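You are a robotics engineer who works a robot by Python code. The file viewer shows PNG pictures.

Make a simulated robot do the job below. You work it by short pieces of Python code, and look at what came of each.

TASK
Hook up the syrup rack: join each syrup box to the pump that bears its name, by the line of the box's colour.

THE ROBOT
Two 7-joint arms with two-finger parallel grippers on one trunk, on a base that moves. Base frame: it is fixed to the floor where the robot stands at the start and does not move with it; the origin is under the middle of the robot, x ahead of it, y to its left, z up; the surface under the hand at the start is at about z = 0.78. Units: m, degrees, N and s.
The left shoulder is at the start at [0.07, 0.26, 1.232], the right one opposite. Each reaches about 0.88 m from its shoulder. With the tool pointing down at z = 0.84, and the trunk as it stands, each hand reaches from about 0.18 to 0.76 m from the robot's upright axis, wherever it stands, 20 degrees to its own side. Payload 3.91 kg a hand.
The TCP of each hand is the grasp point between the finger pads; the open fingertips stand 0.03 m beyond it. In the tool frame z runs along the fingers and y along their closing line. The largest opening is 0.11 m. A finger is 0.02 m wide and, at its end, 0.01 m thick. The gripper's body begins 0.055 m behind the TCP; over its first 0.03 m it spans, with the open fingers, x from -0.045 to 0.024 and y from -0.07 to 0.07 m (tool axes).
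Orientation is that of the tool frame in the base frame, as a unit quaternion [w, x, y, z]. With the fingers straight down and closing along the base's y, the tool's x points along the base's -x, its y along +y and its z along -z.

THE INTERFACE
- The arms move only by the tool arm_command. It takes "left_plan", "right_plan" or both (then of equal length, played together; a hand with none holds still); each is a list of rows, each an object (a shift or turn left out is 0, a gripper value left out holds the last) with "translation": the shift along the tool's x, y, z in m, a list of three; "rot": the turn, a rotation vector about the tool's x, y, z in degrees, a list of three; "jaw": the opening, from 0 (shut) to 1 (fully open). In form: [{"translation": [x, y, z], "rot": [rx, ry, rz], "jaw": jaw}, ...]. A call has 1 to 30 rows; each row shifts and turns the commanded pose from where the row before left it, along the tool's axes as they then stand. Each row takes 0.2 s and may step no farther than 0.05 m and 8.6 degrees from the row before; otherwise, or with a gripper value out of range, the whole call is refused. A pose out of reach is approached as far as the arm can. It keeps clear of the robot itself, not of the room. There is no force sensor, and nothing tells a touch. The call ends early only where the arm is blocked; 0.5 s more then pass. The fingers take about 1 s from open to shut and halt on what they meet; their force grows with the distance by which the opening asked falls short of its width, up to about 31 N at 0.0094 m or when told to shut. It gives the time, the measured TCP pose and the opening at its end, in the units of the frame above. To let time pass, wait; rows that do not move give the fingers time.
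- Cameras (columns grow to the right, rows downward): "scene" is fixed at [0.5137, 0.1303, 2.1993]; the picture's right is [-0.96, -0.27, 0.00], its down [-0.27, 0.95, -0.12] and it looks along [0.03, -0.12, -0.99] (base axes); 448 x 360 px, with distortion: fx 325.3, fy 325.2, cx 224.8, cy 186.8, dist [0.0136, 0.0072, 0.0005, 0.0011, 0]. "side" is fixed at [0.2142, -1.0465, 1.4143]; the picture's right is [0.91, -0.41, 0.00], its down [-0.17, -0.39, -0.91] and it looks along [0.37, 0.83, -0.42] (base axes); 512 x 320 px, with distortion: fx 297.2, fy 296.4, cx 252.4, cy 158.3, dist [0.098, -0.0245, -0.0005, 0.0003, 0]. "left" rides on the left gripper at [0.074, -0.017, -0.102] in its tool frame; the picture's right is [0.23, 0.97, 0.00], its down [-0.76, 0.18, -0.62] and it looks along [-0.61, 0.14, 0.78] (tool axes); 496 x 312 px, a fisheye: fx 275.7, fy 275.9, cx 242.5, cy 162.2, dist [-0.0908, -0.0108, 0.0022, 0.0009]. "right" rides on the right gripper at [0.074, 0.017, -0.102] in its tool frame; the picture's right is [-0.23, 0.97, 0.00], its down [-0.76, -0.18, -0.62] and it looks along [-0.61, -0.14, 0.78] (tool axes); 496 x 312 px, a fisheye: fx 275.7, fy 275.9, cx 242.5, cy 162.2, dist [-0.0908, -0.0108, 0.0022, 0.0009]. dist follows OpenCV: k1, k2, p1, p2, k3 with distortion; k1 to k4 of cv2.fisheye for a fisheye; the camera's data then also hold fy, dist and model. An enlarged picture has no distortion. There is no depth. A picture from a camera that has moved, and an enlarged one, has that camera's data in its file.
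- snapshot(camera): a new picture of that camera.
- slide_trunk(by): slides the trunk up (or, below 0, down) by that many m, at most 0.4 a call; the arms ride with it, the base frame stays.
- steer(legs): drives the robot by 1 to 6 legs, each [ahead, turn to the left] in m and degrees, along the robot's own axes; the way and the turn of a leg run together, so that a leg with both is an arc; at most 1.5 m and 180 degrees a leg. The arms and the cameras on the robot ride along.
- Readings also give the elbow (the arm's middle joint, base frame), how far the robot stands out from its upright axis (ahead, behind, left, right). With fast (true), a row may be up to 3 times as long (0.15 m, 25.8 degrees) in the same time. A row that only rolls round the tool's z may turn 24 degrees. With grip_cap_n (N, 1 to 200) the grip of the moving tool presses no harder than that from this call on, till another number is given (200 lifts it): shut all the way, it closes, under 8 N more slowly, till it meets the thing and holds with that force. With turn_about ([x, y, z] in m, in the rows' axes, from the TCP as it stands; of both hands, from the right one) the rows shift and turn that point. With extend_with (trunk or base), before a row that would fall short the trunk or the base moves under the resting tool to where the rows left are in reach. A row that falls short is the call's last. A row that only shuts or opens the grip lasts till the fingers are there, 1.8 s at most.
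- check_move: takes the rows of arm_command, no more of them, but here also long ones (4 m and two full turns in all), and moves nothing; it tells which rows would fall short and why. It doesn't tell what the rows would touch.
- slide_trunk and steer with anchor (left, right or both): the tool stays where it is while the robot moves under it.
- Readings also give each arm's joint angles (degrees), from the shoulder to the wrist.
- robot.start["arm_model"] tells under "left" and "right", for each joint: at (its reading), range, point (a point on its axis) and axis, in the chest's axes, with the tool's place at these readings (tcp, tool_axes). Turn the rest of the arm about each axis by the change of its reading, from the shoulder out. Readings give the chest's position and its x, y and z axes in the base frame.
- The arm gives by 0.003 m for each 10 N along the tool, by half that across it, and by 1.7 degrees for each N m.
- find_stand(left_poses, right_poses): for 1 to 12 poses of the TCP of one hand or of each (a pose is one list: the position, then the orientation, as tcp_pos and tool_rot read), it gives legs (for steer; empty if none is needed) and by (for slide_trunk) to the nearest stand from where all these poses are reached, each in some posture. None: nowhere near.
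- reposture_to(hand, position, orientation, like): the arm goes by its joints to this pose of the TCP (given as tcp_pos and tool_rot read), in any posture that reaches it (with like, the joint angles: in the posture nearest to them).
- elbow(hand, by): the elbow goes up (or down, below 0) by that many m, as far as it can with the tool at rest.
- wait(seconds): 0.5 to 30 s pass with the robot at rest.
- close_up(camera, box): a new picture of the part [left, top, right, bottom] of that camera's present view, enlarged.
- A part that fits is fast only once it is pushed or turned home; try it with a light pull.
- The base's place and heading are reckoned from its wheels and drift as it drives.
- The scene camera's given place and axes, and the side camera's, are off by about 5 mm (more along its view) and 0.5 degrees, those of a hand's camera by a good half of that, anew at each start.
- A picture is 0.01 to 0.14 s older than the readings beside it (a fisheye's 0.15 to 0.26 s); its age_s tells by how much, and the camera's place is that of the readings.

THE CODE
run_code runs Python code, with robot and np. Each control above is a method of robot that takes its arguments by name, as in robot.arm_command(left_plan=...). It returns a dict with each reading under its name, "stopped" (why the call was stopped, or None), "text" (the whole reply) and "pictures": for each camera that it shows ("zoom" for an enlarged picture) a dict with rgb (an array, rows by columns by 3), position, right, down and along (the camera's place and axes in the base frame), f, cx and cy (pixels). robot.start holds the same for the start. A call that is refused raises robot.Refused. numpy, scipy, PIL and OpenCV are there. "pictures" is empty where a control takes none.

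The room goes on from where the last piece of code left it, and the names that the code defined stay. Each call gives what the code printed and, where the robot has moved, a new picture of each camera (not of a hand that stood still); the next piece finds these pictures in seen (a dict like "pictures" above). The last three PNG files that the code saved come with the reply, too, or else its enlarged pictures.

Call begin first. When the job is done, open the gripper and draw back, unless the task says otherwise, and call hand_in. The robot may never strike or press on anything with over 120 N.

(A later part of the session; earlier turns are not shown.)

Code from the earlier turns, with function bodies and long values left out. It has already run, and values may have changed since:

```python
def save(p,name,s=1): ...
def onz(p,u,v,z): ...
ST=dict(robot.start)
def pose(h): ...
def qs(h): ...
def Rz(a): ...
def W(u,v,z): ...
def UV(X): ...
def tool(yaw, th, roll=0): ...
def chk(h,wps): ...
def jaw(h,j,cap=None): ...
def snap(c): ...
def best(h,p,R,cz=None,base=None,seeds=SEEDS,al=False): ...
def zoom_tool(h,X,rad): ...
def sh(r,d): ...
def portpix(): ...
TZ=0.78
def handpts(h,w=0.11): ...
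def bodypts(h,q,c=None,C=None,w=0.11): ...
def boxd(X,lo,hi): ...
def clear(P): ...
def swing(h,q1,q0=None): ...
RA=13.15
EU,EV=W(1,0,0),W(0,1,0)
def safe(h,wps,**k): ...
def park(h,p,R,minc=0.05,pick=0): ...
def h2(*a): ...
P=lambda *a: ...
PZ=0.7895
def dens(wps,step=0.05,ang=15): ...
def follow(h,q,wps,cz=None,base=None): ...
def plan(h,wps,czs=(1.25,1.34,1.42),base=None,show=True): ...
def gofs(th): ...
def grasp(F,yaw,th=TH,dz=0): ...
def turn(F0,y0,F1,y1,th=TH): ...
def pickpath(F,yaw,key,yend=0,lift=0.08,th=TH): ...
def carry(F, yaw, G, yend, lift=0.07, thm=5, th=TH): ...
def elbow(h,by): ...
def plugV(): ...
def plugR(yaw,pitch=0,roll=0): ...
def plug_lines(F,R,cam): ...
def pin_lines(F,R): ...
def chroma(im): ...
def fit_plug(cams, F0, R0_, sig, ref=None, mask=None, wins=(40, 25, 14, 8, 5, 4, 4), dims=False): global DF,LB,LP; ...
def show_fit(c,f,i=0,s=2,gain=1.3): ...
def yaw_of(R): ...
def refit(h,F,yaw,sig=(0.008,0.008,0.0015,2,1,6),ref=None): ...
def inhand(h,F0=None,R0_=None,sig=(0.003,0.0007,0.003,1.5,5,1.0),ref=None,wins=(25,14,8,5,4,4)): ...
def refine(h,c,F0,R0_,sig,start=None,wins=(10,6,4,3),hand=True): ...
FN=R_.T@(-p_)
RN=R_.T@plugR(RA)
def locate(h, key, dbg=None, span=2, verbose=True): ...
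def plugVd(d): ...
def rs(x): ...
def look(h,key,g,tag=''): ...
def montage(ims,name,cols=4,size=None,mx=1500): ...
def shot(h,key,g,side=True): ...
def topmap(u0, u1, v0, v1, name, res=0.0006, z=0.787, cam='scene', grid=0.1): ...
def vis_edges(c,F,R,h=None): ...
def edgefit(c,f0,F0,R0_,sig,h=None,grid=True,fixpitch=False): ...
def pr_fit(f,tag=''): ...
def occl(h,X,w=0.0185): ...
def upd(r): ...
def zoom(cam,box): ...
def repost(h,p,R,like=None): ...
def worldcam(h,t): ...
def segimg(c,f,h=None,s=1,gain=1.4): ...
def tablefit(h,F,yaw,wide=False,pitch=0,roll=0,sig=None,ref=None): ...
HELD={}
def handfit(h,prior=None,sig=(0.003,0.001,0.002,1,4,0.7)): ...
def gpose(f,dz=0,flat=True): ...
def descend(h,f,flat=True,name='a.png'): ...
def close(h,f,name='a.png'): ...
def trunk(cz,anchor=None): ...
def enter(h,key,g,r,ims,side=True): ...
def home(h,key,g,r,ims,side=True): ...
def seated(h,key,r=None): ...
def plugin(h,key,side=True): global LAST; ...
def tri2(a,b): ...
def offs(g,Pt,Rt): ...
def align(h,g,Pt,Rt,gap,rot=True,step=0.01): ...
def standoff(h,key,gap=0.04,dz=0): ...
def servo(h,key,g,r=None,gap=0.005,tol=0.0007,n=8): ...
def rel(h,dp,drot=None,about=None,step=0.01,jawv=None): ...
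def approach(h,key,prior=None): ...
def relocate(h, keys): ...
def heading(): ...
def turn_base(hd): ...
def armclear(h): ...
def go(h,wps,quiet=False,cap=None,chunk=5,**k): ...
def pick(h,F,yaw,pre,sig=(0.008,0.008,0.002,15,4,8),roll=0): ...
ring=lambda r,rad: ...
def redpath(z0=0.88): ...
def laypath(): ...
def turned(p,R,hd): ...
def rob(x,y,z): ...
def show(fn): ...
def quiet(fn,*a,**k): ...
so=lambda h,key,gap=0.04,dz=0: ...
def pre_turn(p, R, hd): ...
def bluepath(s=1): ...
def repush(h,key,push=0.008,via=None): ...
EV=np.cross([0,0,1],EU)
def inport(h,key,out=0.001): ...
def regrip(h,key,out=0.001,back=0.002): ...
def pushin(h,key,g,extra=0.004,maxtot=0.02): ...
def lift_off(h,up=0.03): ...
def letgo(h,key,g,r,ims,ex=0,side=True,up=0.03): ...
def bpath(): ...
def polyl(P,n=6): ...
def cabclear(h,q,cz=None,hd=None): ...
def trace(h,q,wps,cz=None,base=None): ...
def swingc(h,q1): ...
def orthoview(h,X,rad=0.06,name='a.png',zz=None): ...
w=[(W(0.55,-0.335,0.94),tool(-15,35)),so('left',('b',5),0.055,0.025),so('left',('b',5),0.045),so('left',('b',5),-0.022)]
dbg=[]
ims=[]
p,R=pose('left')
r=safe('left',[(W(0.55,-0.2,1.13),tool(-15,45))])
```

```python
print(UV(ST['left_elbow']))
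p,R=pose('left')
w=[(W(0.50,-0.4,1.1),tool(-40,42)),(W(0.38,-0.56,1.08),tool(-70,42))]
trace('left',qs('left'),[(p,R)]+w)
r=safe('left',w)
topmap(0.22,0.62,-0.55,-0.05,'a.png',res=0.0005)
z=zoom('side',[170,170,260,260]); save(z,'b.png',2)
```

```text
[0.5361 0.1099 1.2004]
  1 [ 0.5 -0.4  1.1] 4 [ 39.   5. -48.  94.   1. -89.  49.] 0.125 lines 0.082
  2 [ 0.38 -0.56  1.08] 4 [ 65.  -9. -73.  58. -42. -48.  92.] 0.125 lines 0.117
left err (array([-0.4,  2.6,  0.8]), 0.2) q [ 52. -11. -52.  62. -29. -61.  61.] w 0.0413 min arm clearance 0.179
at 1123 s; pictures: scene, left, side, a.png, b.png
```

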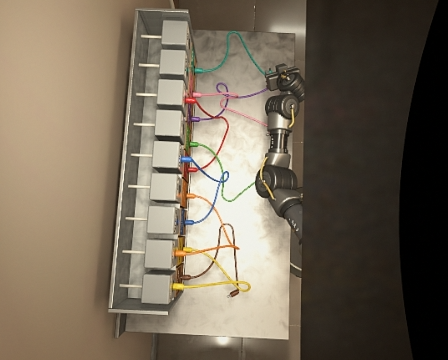

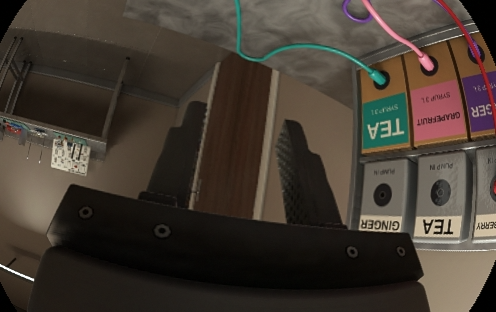

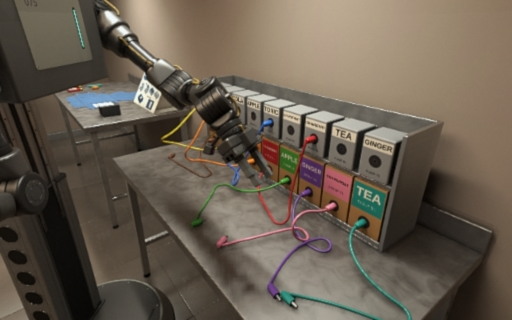

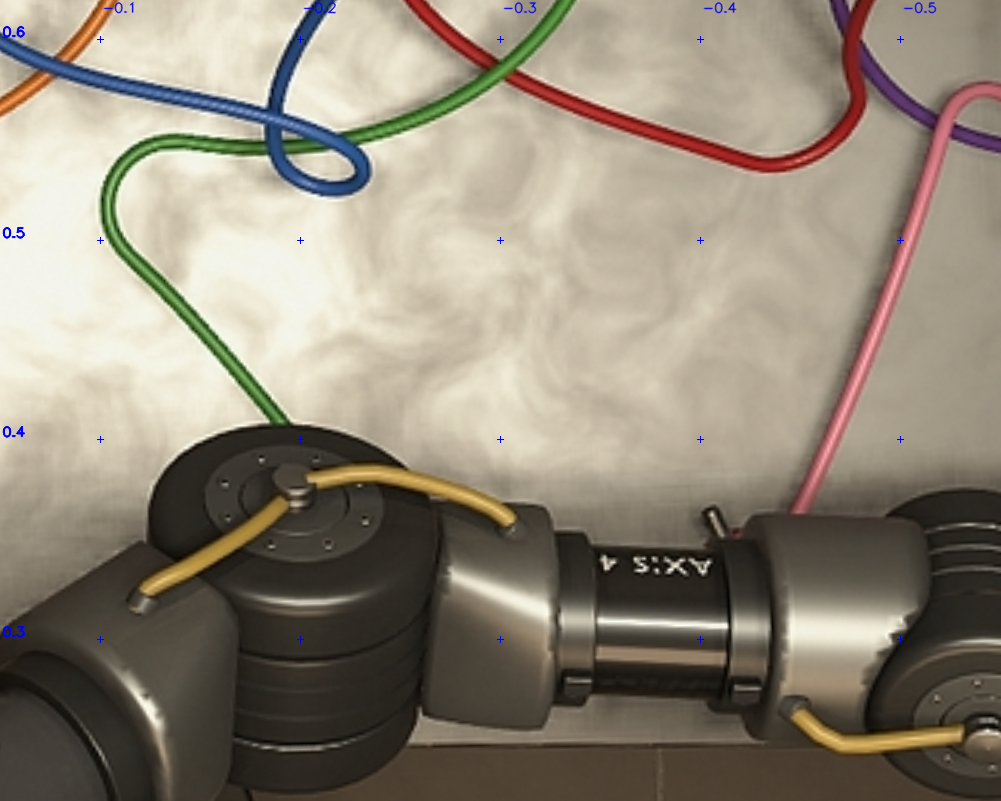

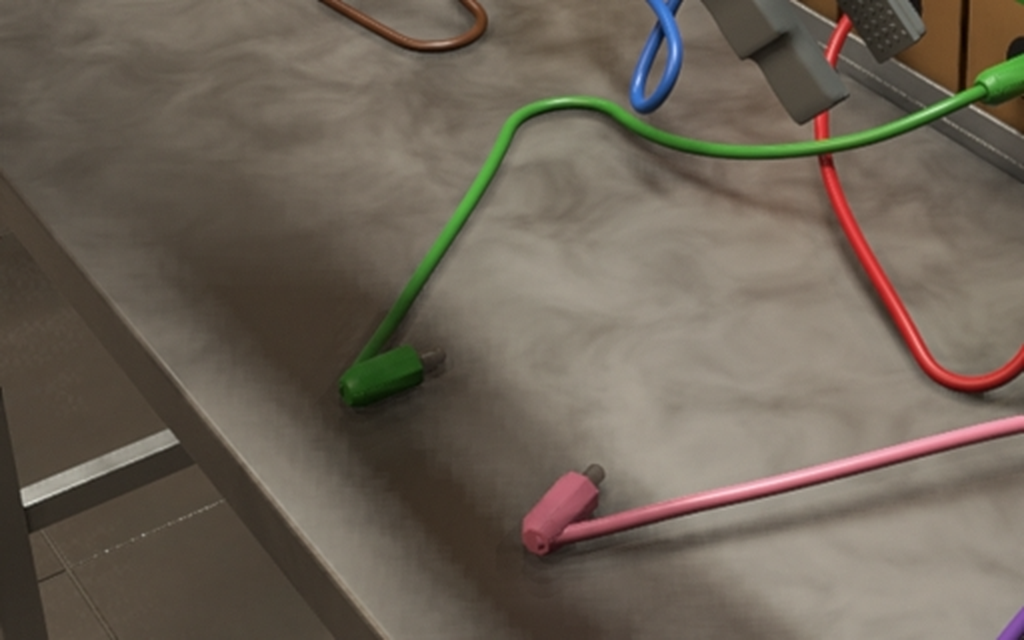

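```python
for nm,px in dict(back=(345,392),face=(415,366),tip=(443,358),cable=(440,250),pback=(535,543),pface=(582,486)).items():
    print(nm,UV(onz(z,px[0]/2,px[1]/2,PZ)).round(3))
p,R=pose('left')
w=[(W(0.40,-0.38,1.0),tool(-45,25)),(W(0.36,-0.295,0.88),tool(-5,5))]
trace('left',qs('left'),[(p,R)]+w+[(W(0.355,-0.295,0.812),tool(-5,0)),(W(0.32,-0.34,0.812),tool(-75,0))]); print(chk('left',w))
```

```text
back [ 0.301 -0.298  0.79 ]
face [ 0.336 -0.3    0.79 ]
tip [ 0.35  -0.303  0.79 ]
cable [ 0.394 -0.221  0.79 ]
pback [ 0.318 -0.44   0.79 ]
pface [ 0.353 -0.422  0.79 ]
  1 [ 0.4  -0.38  1.  ] 14 [ 27.  -3. -40.  90. -17. -93.  55.] 0.21 lines 0.156
  2 [ 0.36 -0.3   0.88] 14 [ 16.  -5. -40.  81.  14. -96.  63.] 0.21 lines 0.169
  3 [ 0.36 -0.3   0.81] 14 [ 19.  -6. -29.  64. -31. -82.  98.] 0.21 lines 0.165
  4 [ 0.32 -0.34  0.81] 13 [ 31. -10. -42.  47. -46. -71.  54.] 0.21 lines 0.157
every row is in reach
at 1123 s; pictures: scene, side
```

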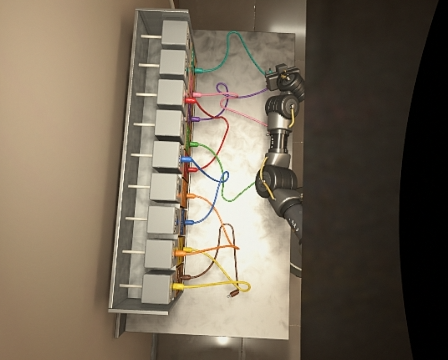

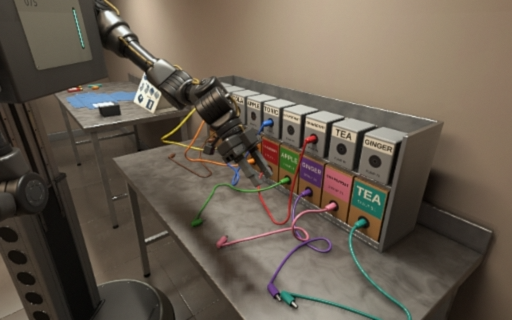

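```python
r=safe('left',[w[0],(W(0.345,-0.297,0.865),tool(-5,0))],step=0.03)
jaw('left',0.25,cap=200)
F=W(0.337,-0.298,PZ)
f=tablefit('left',F,-5,wide=True,sig=[0.008,0.008,0.002,15,4,8])
montage([orthoview('left',F-0.01*EU,0.05),f['im']],'a.png',cols=2)
print([k for k in f])
```

```text
left err (array([ 3.2,  0. , -1.5]), 0.43) q [ 22.  -9. -20.  66. -68. -91. 128.] w 0.0413 min arm clearance 0.176
  table 115 122 0.96 [ 0.342  -0.2962  0.79  ] yaw 0.2 pitch 1.3 roll 0.7
['F', 'R', 'x', 'n', 'N', 'rms', 'Q', 'z', 'yaw', 'pitch', 'roll', 'im']
at 1130 s; pictures: scene, left, side, a.png
```

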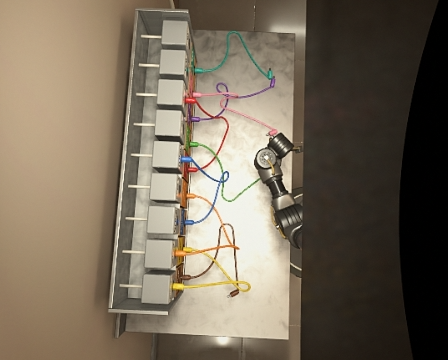

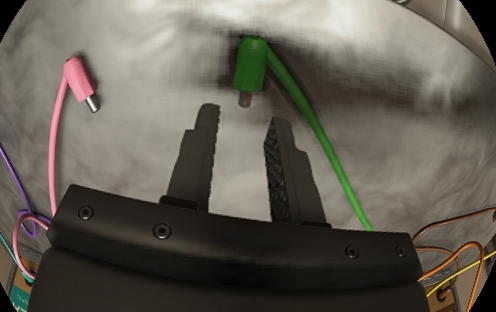

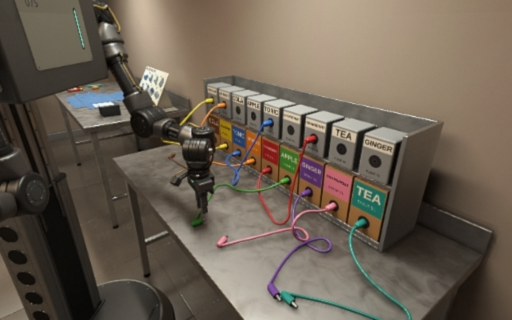

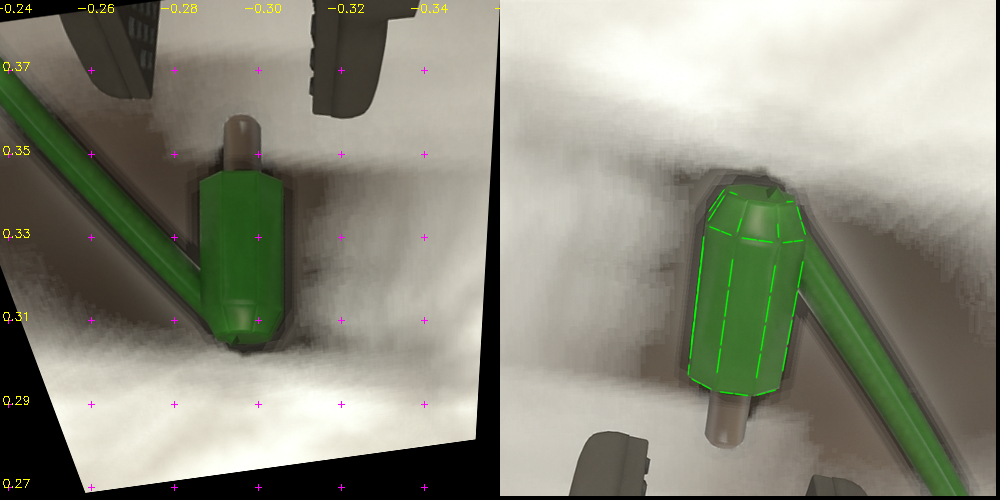

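```python
def swivel(h,f,dphi,shift=(0,0),ahead=0.004,tyaw=None,op=0.25):
    y=f['yaw']; ax=Rz(RA+y)@np.array([1.,0,0]); Fp=np.array(f['F']); J=Fp-0.038*ax
    p=Fp+ahead*ax; p[2]=TZ+0.033; R=tool(y if tyaw is None else tyaw,0)
    n=int(abs(dphi)//8)+1; up=np.array([0,0,0.003]); sh_=shift[0]*EU+shift[1]*EV
    arc=[(J+Rz(dphi*t)@(p-J)+up+sh_*t,Rz(dphi*t)@R) for t in np.linspace(0,1,n+1)]
    c=chk(h,[(p+[0,0,0.02],R),(p,R)]+arc[::3]+[arc[-1]])
    if 'every row' not in c: print(c); return None
    if not go(h,[(p+[0,0,0.022],R)],step=0.015,quiet=True): return None
    e=p+[0,0,0.022]-pose(h)[0]; print('  err above',(e*1000).round(1))
    if not go(h,[(p,R)],step=0.008): return None
    jaw(h,0.0,cap=10); print('  width',ST[h+'_gripper_width'])
    ok=go(h,arc,step=0.01,ang=6,chunk=30)
    p1,R1=pose(h); go(h,[(p1-up*0.7,R1)],quiet=True)
    jaw(h,0.28,cap=200)
    p1,R1=pose(h); go(h,[(p1+[0,0,0.05],R1)],step=0.02,quiet=True)
    F1=J+Rz(dphi)@(Fp-J)+sh_
    return F1,y+dphi
res_=swivel('left',f,-75)
F,ya=res_; print(UV(F),ya)
f=tablefit('left',F,ya,wide=True,sig=[0.008,0.008,0.002,15,4,8])
montage([orthoview('left',F,0.05),f['im']],'a.png',cols=2)
```

```text
err above [ 0.2 -0.4 -1.5]
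left err (array([-0. ,  0.1,  0.3]), 0.46) q [ 24.  -4. -34.  59. -53. -77. 128.] w 0.0271 min arm clearance 0.126
  width 0.0191
left err (array([1.3, 1. , 0.8]), 0.24) q [ 39.  -8. -58.  43. -61. -57.  78.] w 0.019 min arm clearance 0.129
[ 0.3139 -0.333   0.79  ] -74.84333767039485
  table 9 48 0.61 [ 0.3176 -0.337   0.7903] yaw -75.6 pitch -4.9 roll -4.2
at 1139 s; pictures: scene, left, side, a.png
```

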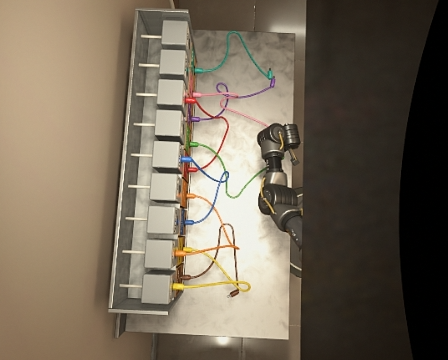

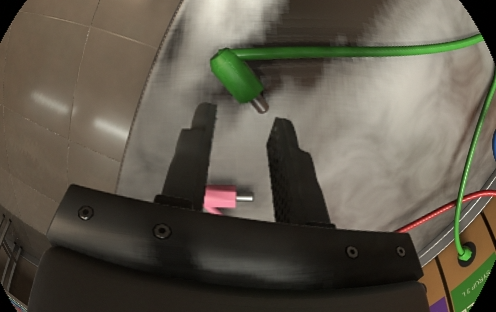

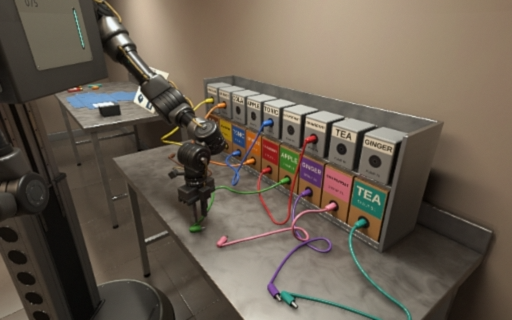

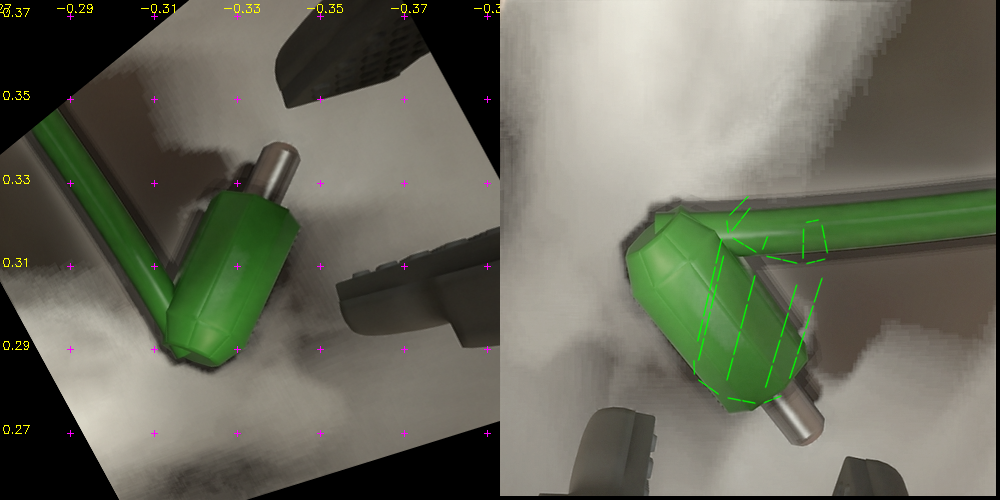

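```python
F=W(0.322,-0.334,PZ)
f=tablefit('left',F,-27,wide=True,sig=[0.008,0.008,0.002,15,4,8])
SW=[]
def swivel(h,f,dphi,shift=(0,0),ahead=0.003,tyaw=None,op=0.25):
    y=f['yaw']; ax=Rz(RA+y)@np.array([1.,0,0]); Fp=np.array(f['F']); J=Fp-0.038*ax
    p=Fp+ahead*ax; p[2]=TZ+0.033; R=tool(y if tyaw is None else tyaw,0)
    n=int(abs(dphi)//8)+1; up=np.array([0,0,0.002]); sh_=shift[0]*EU+shift[1]*EV
    arc=[(J+Rz(dphi*t)@(p-J)+up+sh_*t,Rz(dphi*t)@R) for t in np.linspace(0,1,n+1)]
    c=chk(h,[(p+[0,0,0.03],R),(p,R)]+arc[::3]+[arc[-1]])
    if 'every row' not in c: print(c); return None
    jaw(h,op,cap=200)
    if not go(h,[(p+[0,0,0.03],R),(p+[0,0,0.02],R)],step=0.015,quiet=True): return None
    e=p+[0,0,0.02]-pose(h)[0]; print('  err above',(e*1000).round(1))
    if not go(h,[(p,R)],step=0.008): return None
    SW.clear(); SW.append(snap(h)['rgb'])
    jaw(h,0.0,cap=20); print('  width',ST[h+'_gripper_width'])
    ok=go(h,arc,step=0.01,ang=6,chunk=30); SW.append(snap(h)['rgb'])
    p1,R1=pose(h); go(h,[(p1-up,R1)],quiet=True)
    jaw(h,0.28,cap=200); SW.append(snap(h)['rgb'])
    p1,R1=pose(h); go(h,[(p1+[0,0,0.05],R1)],step=0.015,quiet=True); SW.append(snap(h)['rgb'])
    return J+Rz(dphi)@(Fp-J)+sh_,y+dphi
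if f['rms']>0.85:
    res_=swivel('left',f,-65,shift=(0.008,-0.015))
    F,ya=res_; print(UV(F),ya)
    montage(SW+[orthoview('left',F,0.05)],'a.png',cols=3)
else: montage([f['im']],'a.png')
```

```text
table 74 129 0.88 [ 0.3218 -0.3325  0.7956] yaw -24.9 pitch -1.6 roll 2.4
left hand would fall short: row 7, 8 (row 7: the arm would meet the robot's body; short by 0.006 m and 8.0 degrees; the last pose is in reach with the trunk moved by -0.05 m; with extend_with the robot looks for a place from which the rows are in reach)
Traceback (most recent call last):
  File "code219", line 24, in <module>
    F,ya=res_; print(UV(F),ya)
    ^^^^
TypeError: cannot unpack non-iterable NoneType object
at 1139 s; pictures: scene, side, 2208_zoom.png
```

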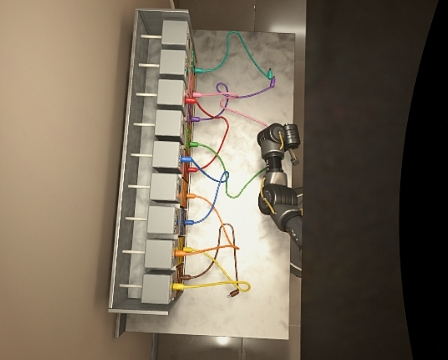

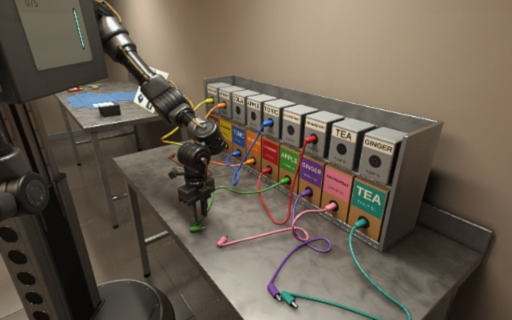

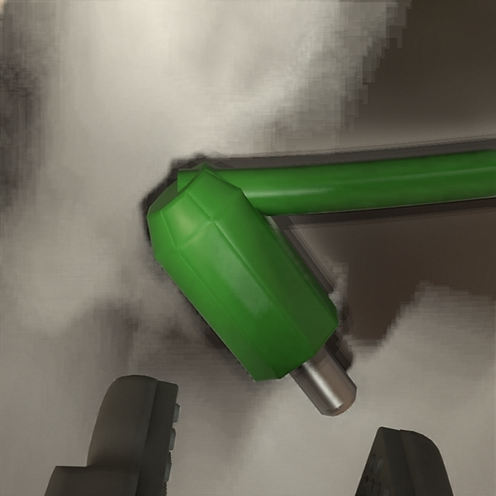

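```python
trunk(1.35,anchor='left')
p,R=pose('left'); go('left',[(W(0.325,-0.335,0.865),tool(-27,0))],quiet=True)
f=tablefit('left',W(0.322,-0.333,PZ),-26,wide=True,sig=[0.006,0.006,0.0015,20,4,6])
res_=swivel('left',f,-58,shift=(0.012,-0.012)) if f['rms']>0.85 else None
if res_:
    F,ya=res_; print(UV(F),ya)
    montage(SW+[orthoview('left',F,0.05)],'a.png',cols=3)
else: montage([f['im']],'a.png')
```

```text
trunk None [ 0.001 -0.007  1.351]
  table 116 126 1.03 [ 0.3219 -0.3314  0.7902] yaw -24.2 pitch 0.3 roll 2.1
  err above [-0.9  0.4  0.7]
left err (array([0.2, 2.1, 0.5]), 0.37) q [ 56.  -5. -88.  59. -74. -31. 167.] w 0.0277 min arm clearance 0.126
  width 0.0187
left err (array([-1.4, -0.8, -0.7]), 0.22) q [  62.  -14. -104.   48.  -67.  -16.  114.] w 0.0187 min arm clearance 0.129
[ 0.3044 -0.3655  0.7902] -82.2249298373641
at 1157 s; pictures: scene, right, left, side, a.png
```

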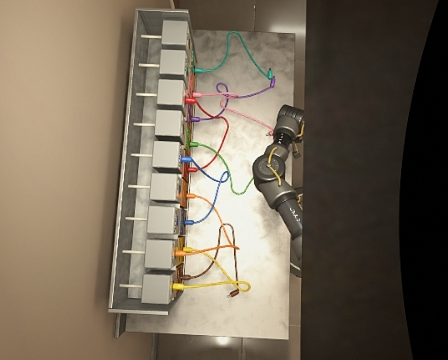

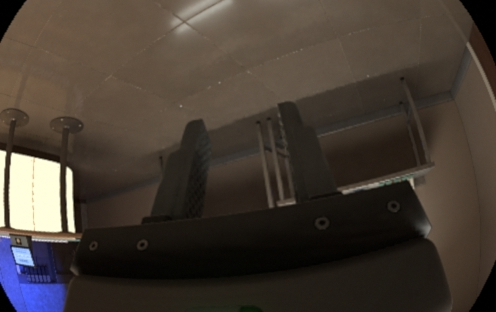

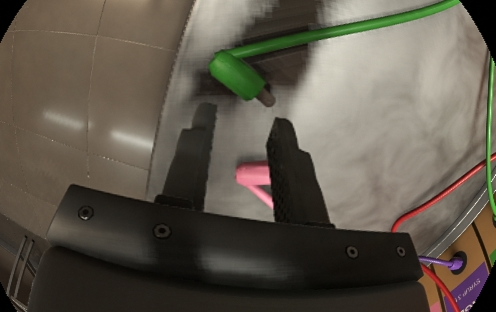

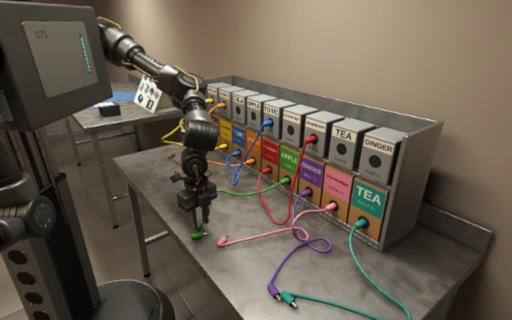

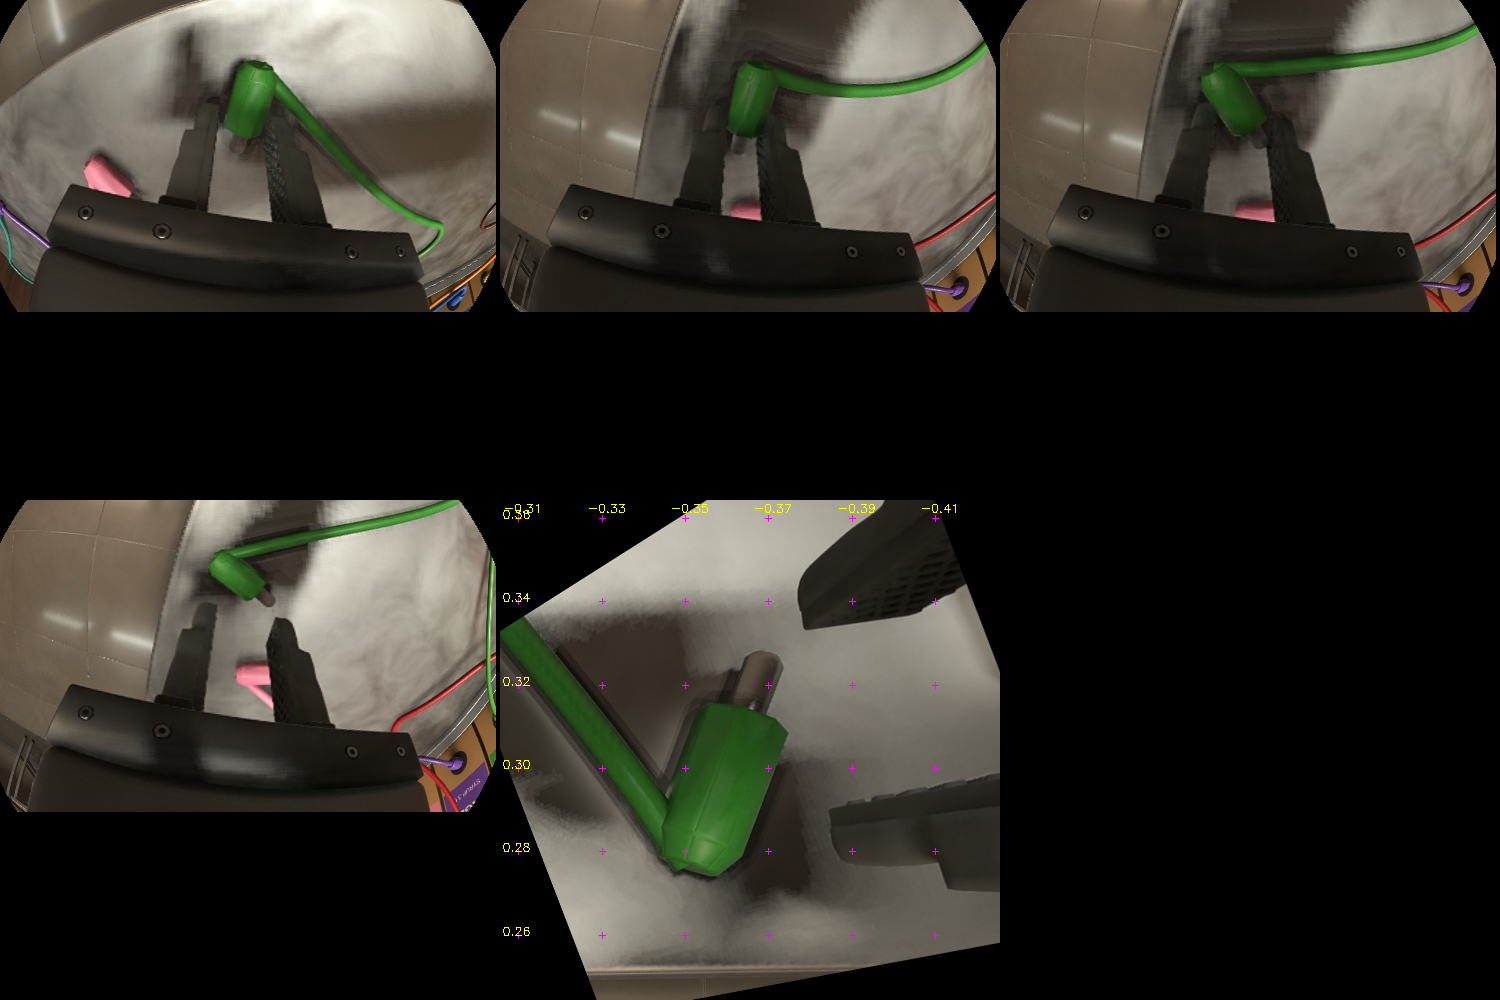

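```python
def pickfwd(h,F,yaw,pre,d=0.006,op=0.24,side=0.0):
    def gp(F,yaw,dz):
        ax=Rz(RA+yaw)@np.array([1.,0,0]); lat=np.cross([0,0,1],ax)
        F=np.array(F,float).copy(); F[2]=PZ
        return grasp(F+d*ax+side*lat,yaw,dz=dz)
    jaw(h,op,cap=200)
    if not safe(h,pre+[gp(F,yaw,0.045)],step=0.03): return None
    ims=[]
    f=tablefit(h,F,yaw,wide=True,sig=[0.008,0.008,0.002,15,4,8]); ims.append(f['im'])
    for dz in (0.02,0.0):
        if f['rms']<0.85: print('poor fit'); montage(ims,'a.png',size=375); return None
        zoff=f['F'][2]-PZ
        if not go(h,[gp(f['F'],f['yaw'],dz+max(min(zoff,0.002),-0.001))],step=0.008,quiet=True): return None
        f=tablefit(h,f['F'],f['yaw'],roll=f['roll']); ims.append(f['im'])
        p,R=pose(h); o=RN.T@(R.T@(f['F']-p)-FN); print('  plug off nominal mm',(o*1000).round(1))
    montage(ims+[snap(h)['rgb']],'a.png',size=375)
    return f,o
f=tablefit('left',W(0.311,-0.366,PZ),-21,wide=True,sig=[0.006,0.006,0.0015,20,4,6])
F,ya=f['F'],f['yaw']
p,R=pose('left'); pre=[(W(0.31,-0.35,0.89),tool(-50,15))]
w=pre+[grasp(F,ya,dz=0.045),grasp(F,ya)]
trace('left',qs('left'),[(p,R)]+w); print(chk('left',w))
```

```text
table 101 126 0.9 [ 0.3107 -0.3623  0.7935] yaw -20.7 pitch -1.7 roll 2.1
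  1 [ 0.31 -0.35  0.89] 5 [ 67.  -4. -99.  82. -76. -37. 167.] 0.191 lines 0.206
  2 [ 0.28 -0.35  0.86] -1 [ 67.  -4. -99.  82. -76. -37. 167.] 0 lines 0.206
left hand would fall short: row 3, 4 (row 3: joint 5, 7 at its end (1 is at the shoulder); short by 0.008 m and 7.0 degrees; another posture of the arm reaches the last pose; with extend_with the robot looks for a place from which the rows are in reach)
at 1157 s; pictures: scene, side, 2230_zoom.png
```

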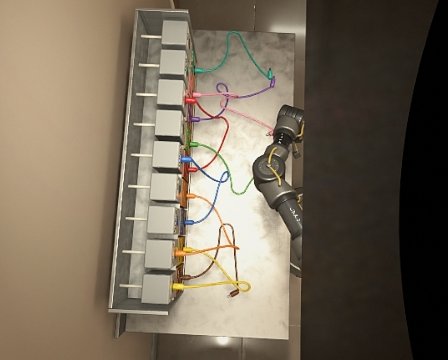

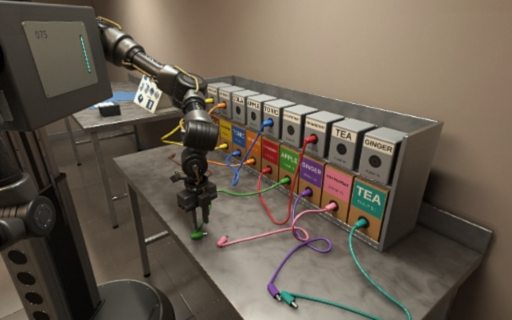

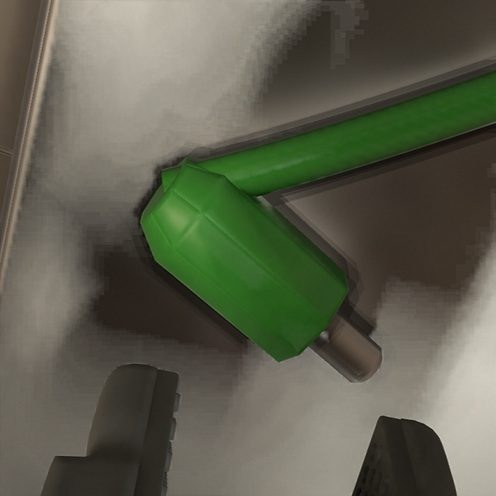

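```python
HELD['left']=dict(F=FN,R=RN)
for cz in (1.35,1.415):
    S=best('left',*grasp(F,ya),cz=cz,al=True)
    print(cz,[(int(s[0]),np.round(s[1])) for s in S[:3]])
    w=[grasp(F,ya),grasp(F,ya,dz=0.08),(W(0.40,-0.3,0.97),tool(-25,38)),(W(0.48,-0.17,1.03),tool(-15,42)),so('left',('p',3),0.06),so('left',('p',3),-0.02)]
    trace('left',S[0][1],w,cz)
```

```text
1.35 [(18, array([ 33.,  -5., -84.,  74.,  -1., -91., 104.])), (2, array([  56.,  -21., -113.,   58.,  -76.,  -53., -160.]))]
  1 [ 0.28 -0.35  0.89] 12 [  34.   -3.  -79.   88.    1. -103.   97.] 0.277 lines 0.169
  2 [ 0.4  -0.3   0.97] 8 [  37.   13.  -71.  109.    3. -107.   83.] 0.191 lines 0.088
  3 [ 0.48 -0.17  1.03] -1 [  34.   22.  -66.  120.    0. -113.   85.] 0 lines 0.057
1.415 [(15, array([ 32.,  -8., -89.,  58.,  -2., -79., 109.]))]
  1 [ 0.28 -0.35  0.89] 15 [ 33.  -4. -83.  77.  -1. -93. 103.] 0.288 lines 0.21
  2 [ 0.4  -0.3   0.97] 15 [ 36.  14. -76. 100.  -0. -97.  91.] 0.192 lines 0.125
  3 [ 0.48 -0.17  1.03] 8 [  33.   33.  -70.  123.   -1. -107.   94.] 0.137 lines 0.095
  4 [ 0.59 -0.12  1.08] 3 [  19.   26.  -27.  120.    3. -112.   64.] 0.136 lines 0.051
  5 [ 0.67 -0.12  1.08] 3 [  22.   24.  -18.  108.    5. -104.   51.] 0.058 lines 0.039
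at 1157 s; pictures: none, as the robot has not moved
```

```python
trunk(1.415)
p,R=pose('left'); r=safe('left',[(W(0.33,-0.36,0.99),tool(-70,15))])
tp,tR=grasp(F,ya,dz=0.16); S=best('left',tp,tR,al=True); print([(int(s[0]),np.round(s[1])) for s in S[:3]])
print(swingc('left',S[0][1]))
if swingc('left',S[0][1]).min()>0.08:
    repost('left',tp,tR,like=[float(x) for x in S[0][1]])
    res_=pickfwd('left',F,ya,[],d=0.006,side=-0.001)
```

```text
trunk None [ 0.002 -0.008  1.412]
left err (array([-0.8,  1.5, -1.6]), 0.36) q [ 71.   0. -98.  87. -72. -31. 145.] w 0.03 min arm clearance 0.188
[(9, array([  35.,   -4.,  -79.,   90.,    2., -106.,   95.]))]
[0.185 0.168 0.21 ]
repost None (array([-0.3,  0.1, -0.1]), 0.29) [  35.   -4.  -80.   90.    4. -106.   95.]
left err (array([ 1.5, -0.9,  1.2]), 0.26) q [ 32.  -6. -86.  68.   6. -86.  99.] w 0.0265 min arm clearance 0.150
  table 110 123 0.98 [ 0.3102 -0.3621  0.7902] yaw -20.3 pitch -0.5 roll 2.2
  table 124 156 1.0 [ 0.3098 -0.3609  0.7883] yaw -20.7 pitch -0.3 roll 0.5
  plug off nominal mm [ -4.5   1.9 -20.3]
left err (array([-0.1,  0.8,  4.7]), 0.12) q [ 30.  -9. -88.  58.   7. -78. 100.] w 0.0264 min arm clearance 0.108
  table 108 142 0.97 [ 0.3109 -0.3606  0.7901] yaw -21.2 pitch 0.6 roll 0.4
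  plug off nominal mm [-4.6  0.9 -3.1]
at 1168 s; pictures: scene, right, left, side, a.png
```

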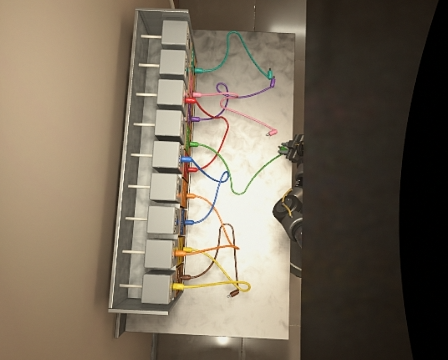

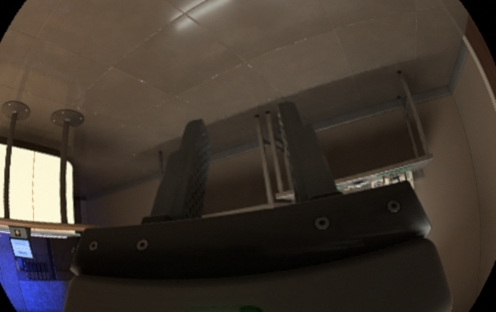

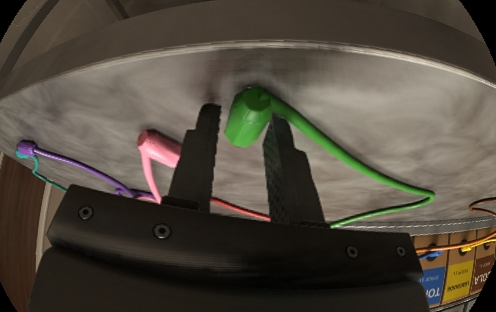

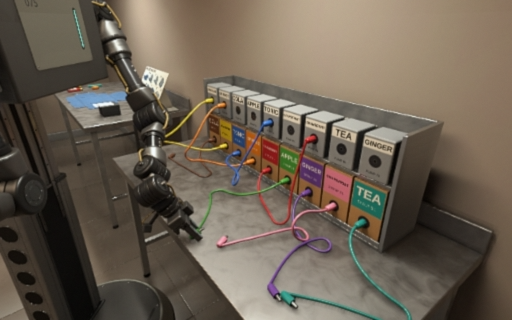

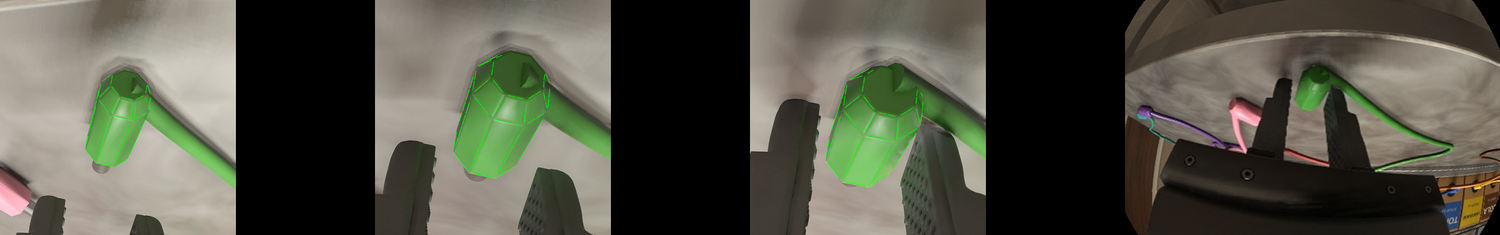

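```python
rel('left',-RN[:,2]*0.0025+RN[:,0]*0.0005,step=0.003)
f,o=res_
f=tablefit('left',f['F'],f['yaw']); p,R=pose('left'); Ft=R.T@(f['F']-p); print('off nominal',(RN.T@(Ft-FN)*1000).round(1))
jaw('left',0.0,cap=200)
g=handfit('left',dict(F=Ft*[1,0,1],R=RN)); g=handfit('left',g); HELD['left']=g
montage([f['im'],g['im']],'a.png',cols=2)
```

```text
table 50 113 0.67 [ 0.3081 -0.3587  0.7918] yaw -17.1 pitch -0.8 roll -4.7
off nominal [-8.3  3.   0.2]
  hand 0.59 tip [ 35.    0.3 -21.3] mid [  5.7  -0.1 -21.1] yaw,pitch [ 0.9 -0.4] w 0.0184
  hand 0.59 tip [ 35.5   1.2 -22.2] mid [  6.2   0.2 -21.7] yaw,pitch [ 1.8 -1.1] w 0.0184
at 1169 s; pictures: scene, left, side, a.png
```

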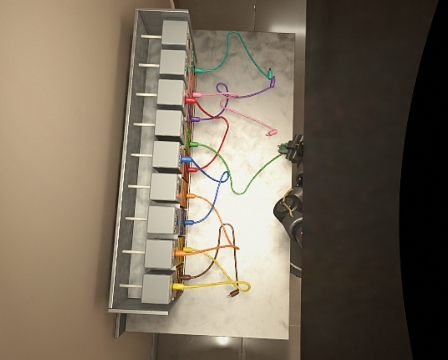

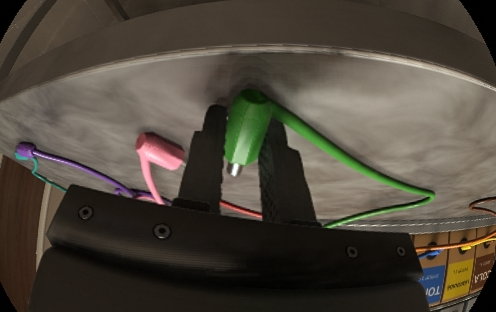

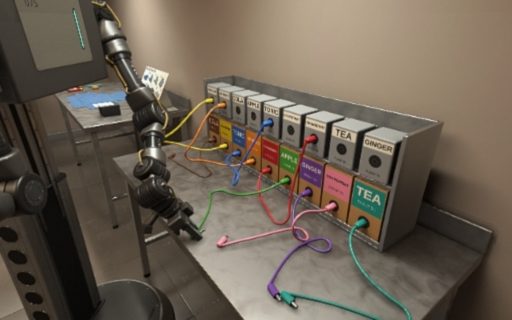

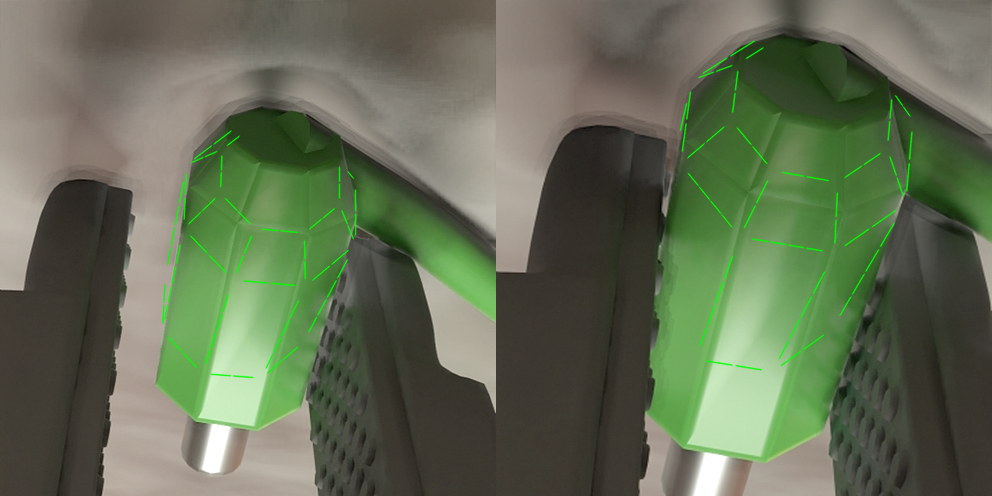

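```python
jaw('left',0.24,cap=200)
rel('left',RN[:,2]*0.006,step=0.003)
f=tablefit('left',res_[0]['F'],res_[0]['yaw'],wide=True,sig=[0.005,0.005,0.002,10,4,6]); p,R=pose('left'); Ft=R.T@(f['F']-p); print('off nominal',(RN.T@(Ft-FN)*1000).round(1))
montage([f['im'],snap('left')['rgb']],'a.png',cols=2)
```

```text
table 46 91 0.64 [ 0.3056 -0.3557  0.7945] yaw -19.7 pitch 0.9 roll 2.2
off nominal [-11.3   3.7   2. ]
at 1170 s; pictures: scene, left, side, a.png
```

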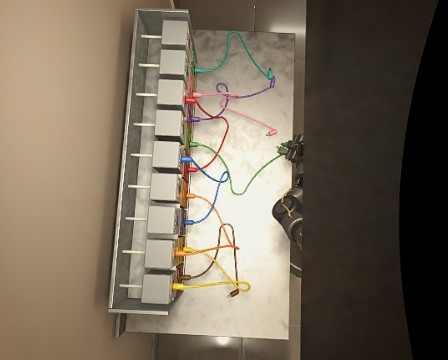

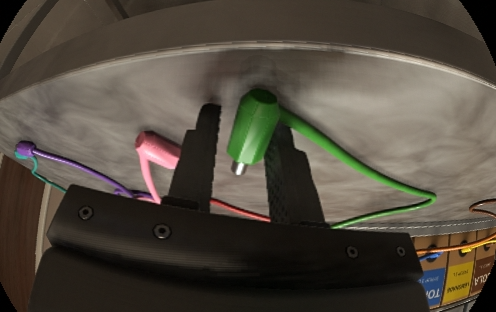

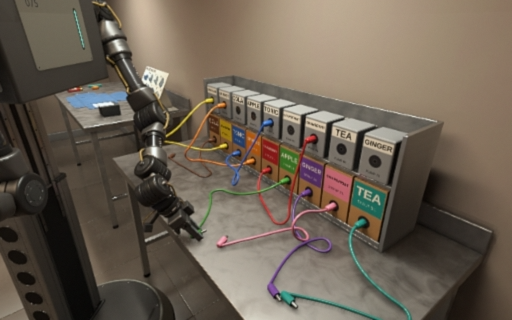

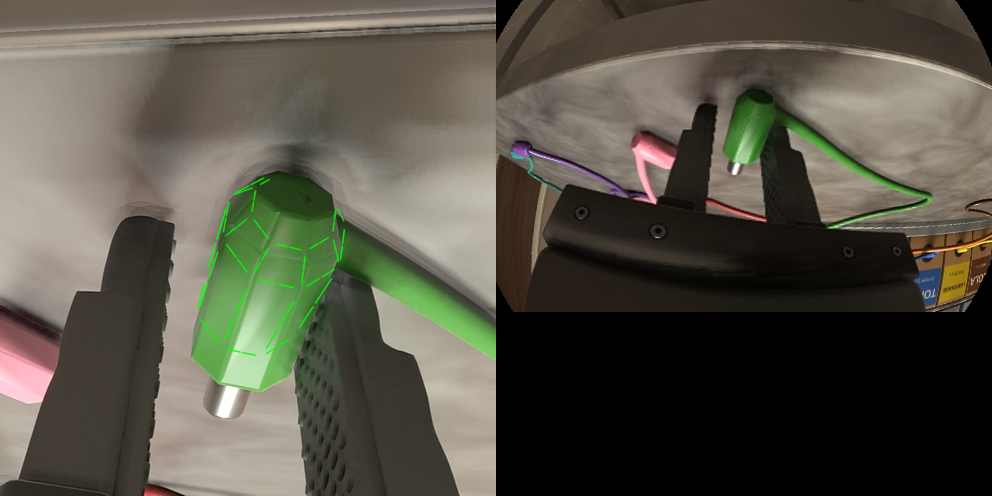

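```python
print(UV(pose('left')[0]))
rel('left',RN[:,0]*0.02+RN[:,2]*0.004,step=0.004)
rel('left',RN[:,2]*0.03,step=0.008)
print(UV(pose('left')[0]))
f=tablefit('left',res_[0]['F'],res_[0]['yaw'],wide=True,sig=[0.008,0.008,0.002,15,4,8])
montage([f['im'],orthoview('left',f['F']-0.01*EU,0.05)],'a.png',cols=2)
```

```text
[ 0.2882 -0.353   0.814 ]
[ 0.3103 -0.3603  0.8479]
  table 116 123 0.99 [ 0.3188 -0.3596  0.7917] yaw -20.0 pitch 1.4 roll -2.1
at 1173 s; pictures: scene, left, side, a.png
```

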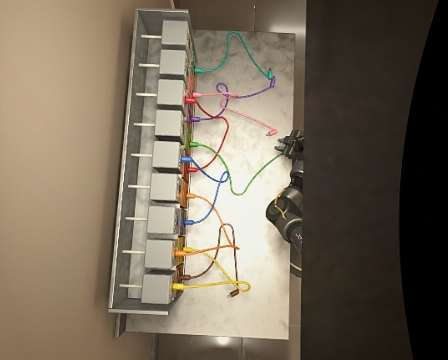

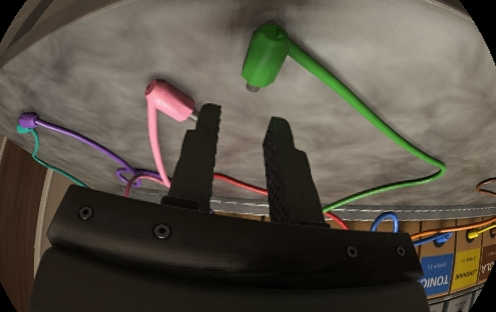

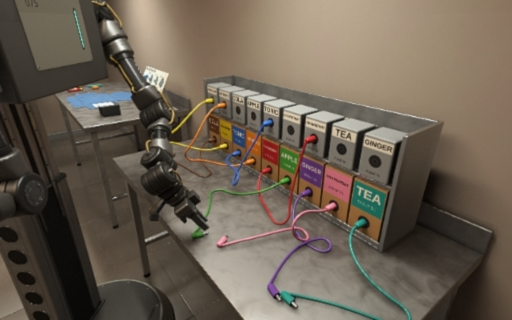

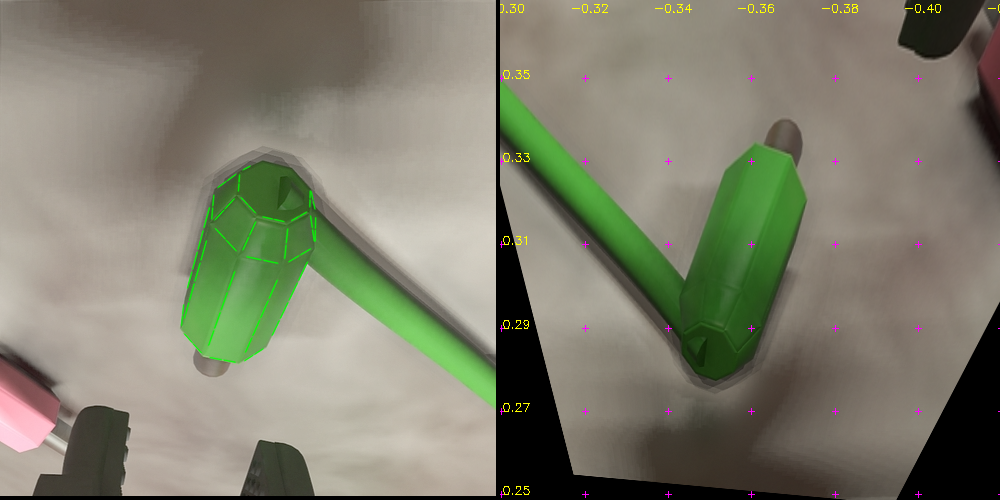

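```python
res_=pickfwd('left',f['F'],f['yaw'],[],d=0.008,side=-0.001)
```

```text
left err (array([-3.1, -0.6,  0.3]), 0.35) q [ 32.  -5. -86.  68.   7. -86.  98.] w 0.0264 min arm clearance 0.148
  table 109 123 0.98 [ 0.3129 -0.3583  0.7905] yaw -19.5 pitch -1.0 roll 2.6
  table 128 153 0.99 [ 0.3155 -0.3601  0.7892] yaw -19.7 pitch -1.2 roll 2.0
  plug off nominal mm [ -6.9  -0.4 -20.9]
  table 115 143 0.97 [ 0.3154 -0.3608  0.7875] yaw -19.6 pitch -0.5 roll -0.3
  plug off nominal mm [-7.4  0.6 -2. ]
at 1176 s; pictures: scene, left, side, a.png
```

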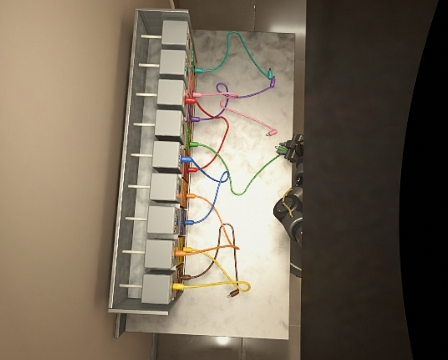

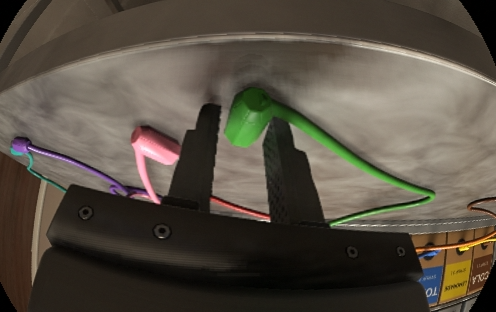

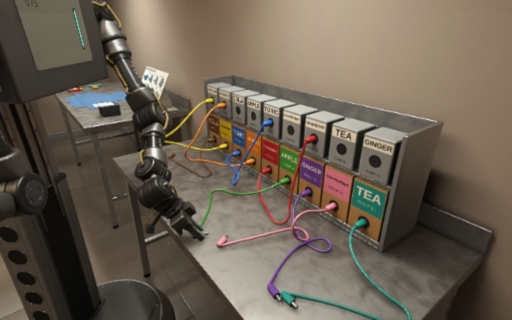

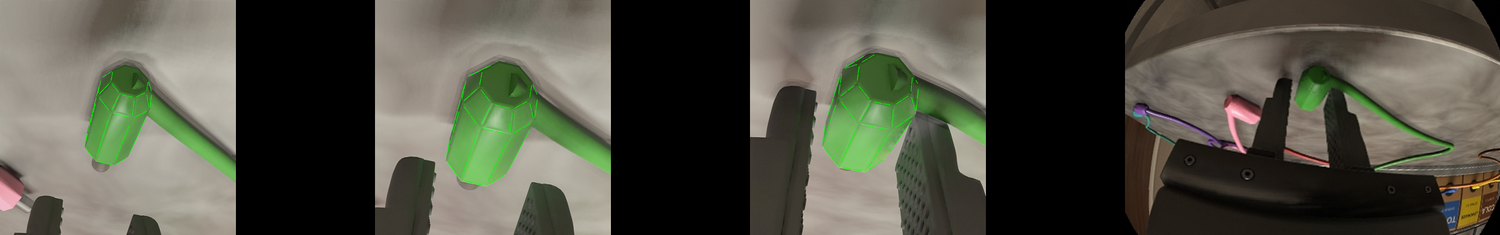

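```python
f,o=res_; p,R=pose('left'); Ft=R.T@(f['F']-p)
jaw('left',0.0,cap=200)
g=handfit('left',dict(F=Ft*[1,0,1],R=RN)); im1=g['im']
p,R=pose('left'); go('left',[(p+np.array([0,0,0.06]),R)],step=0.015)
g=handfit('left',g,sig=(0.003,0.001,0.003,2,10,1)); HELD['left']=g
montage([im1,g['im']],'a.png',cols=2)
```

```text
hand 0.9 tip [ 36.5   0.5 -21.1] mid [  7.2   0.1 -21.1] yaw,pitch [ 0.7 -0.1] w 0.0185
left err (array([ 1.7,  0.3, -1.1]), 0.11) q [ 32.  -5. -85.  71.   9. -89.  96.] w 0.0185 min arm clearance 0.162
  hand 0.9 tip [ 36.3   0.1 -21. ] mid [  7.   0. -21.] yaw,pitch [ 0.2 -0.1] w 0.0185
at 1178 s; pictures: scene, left, side, a.png
```

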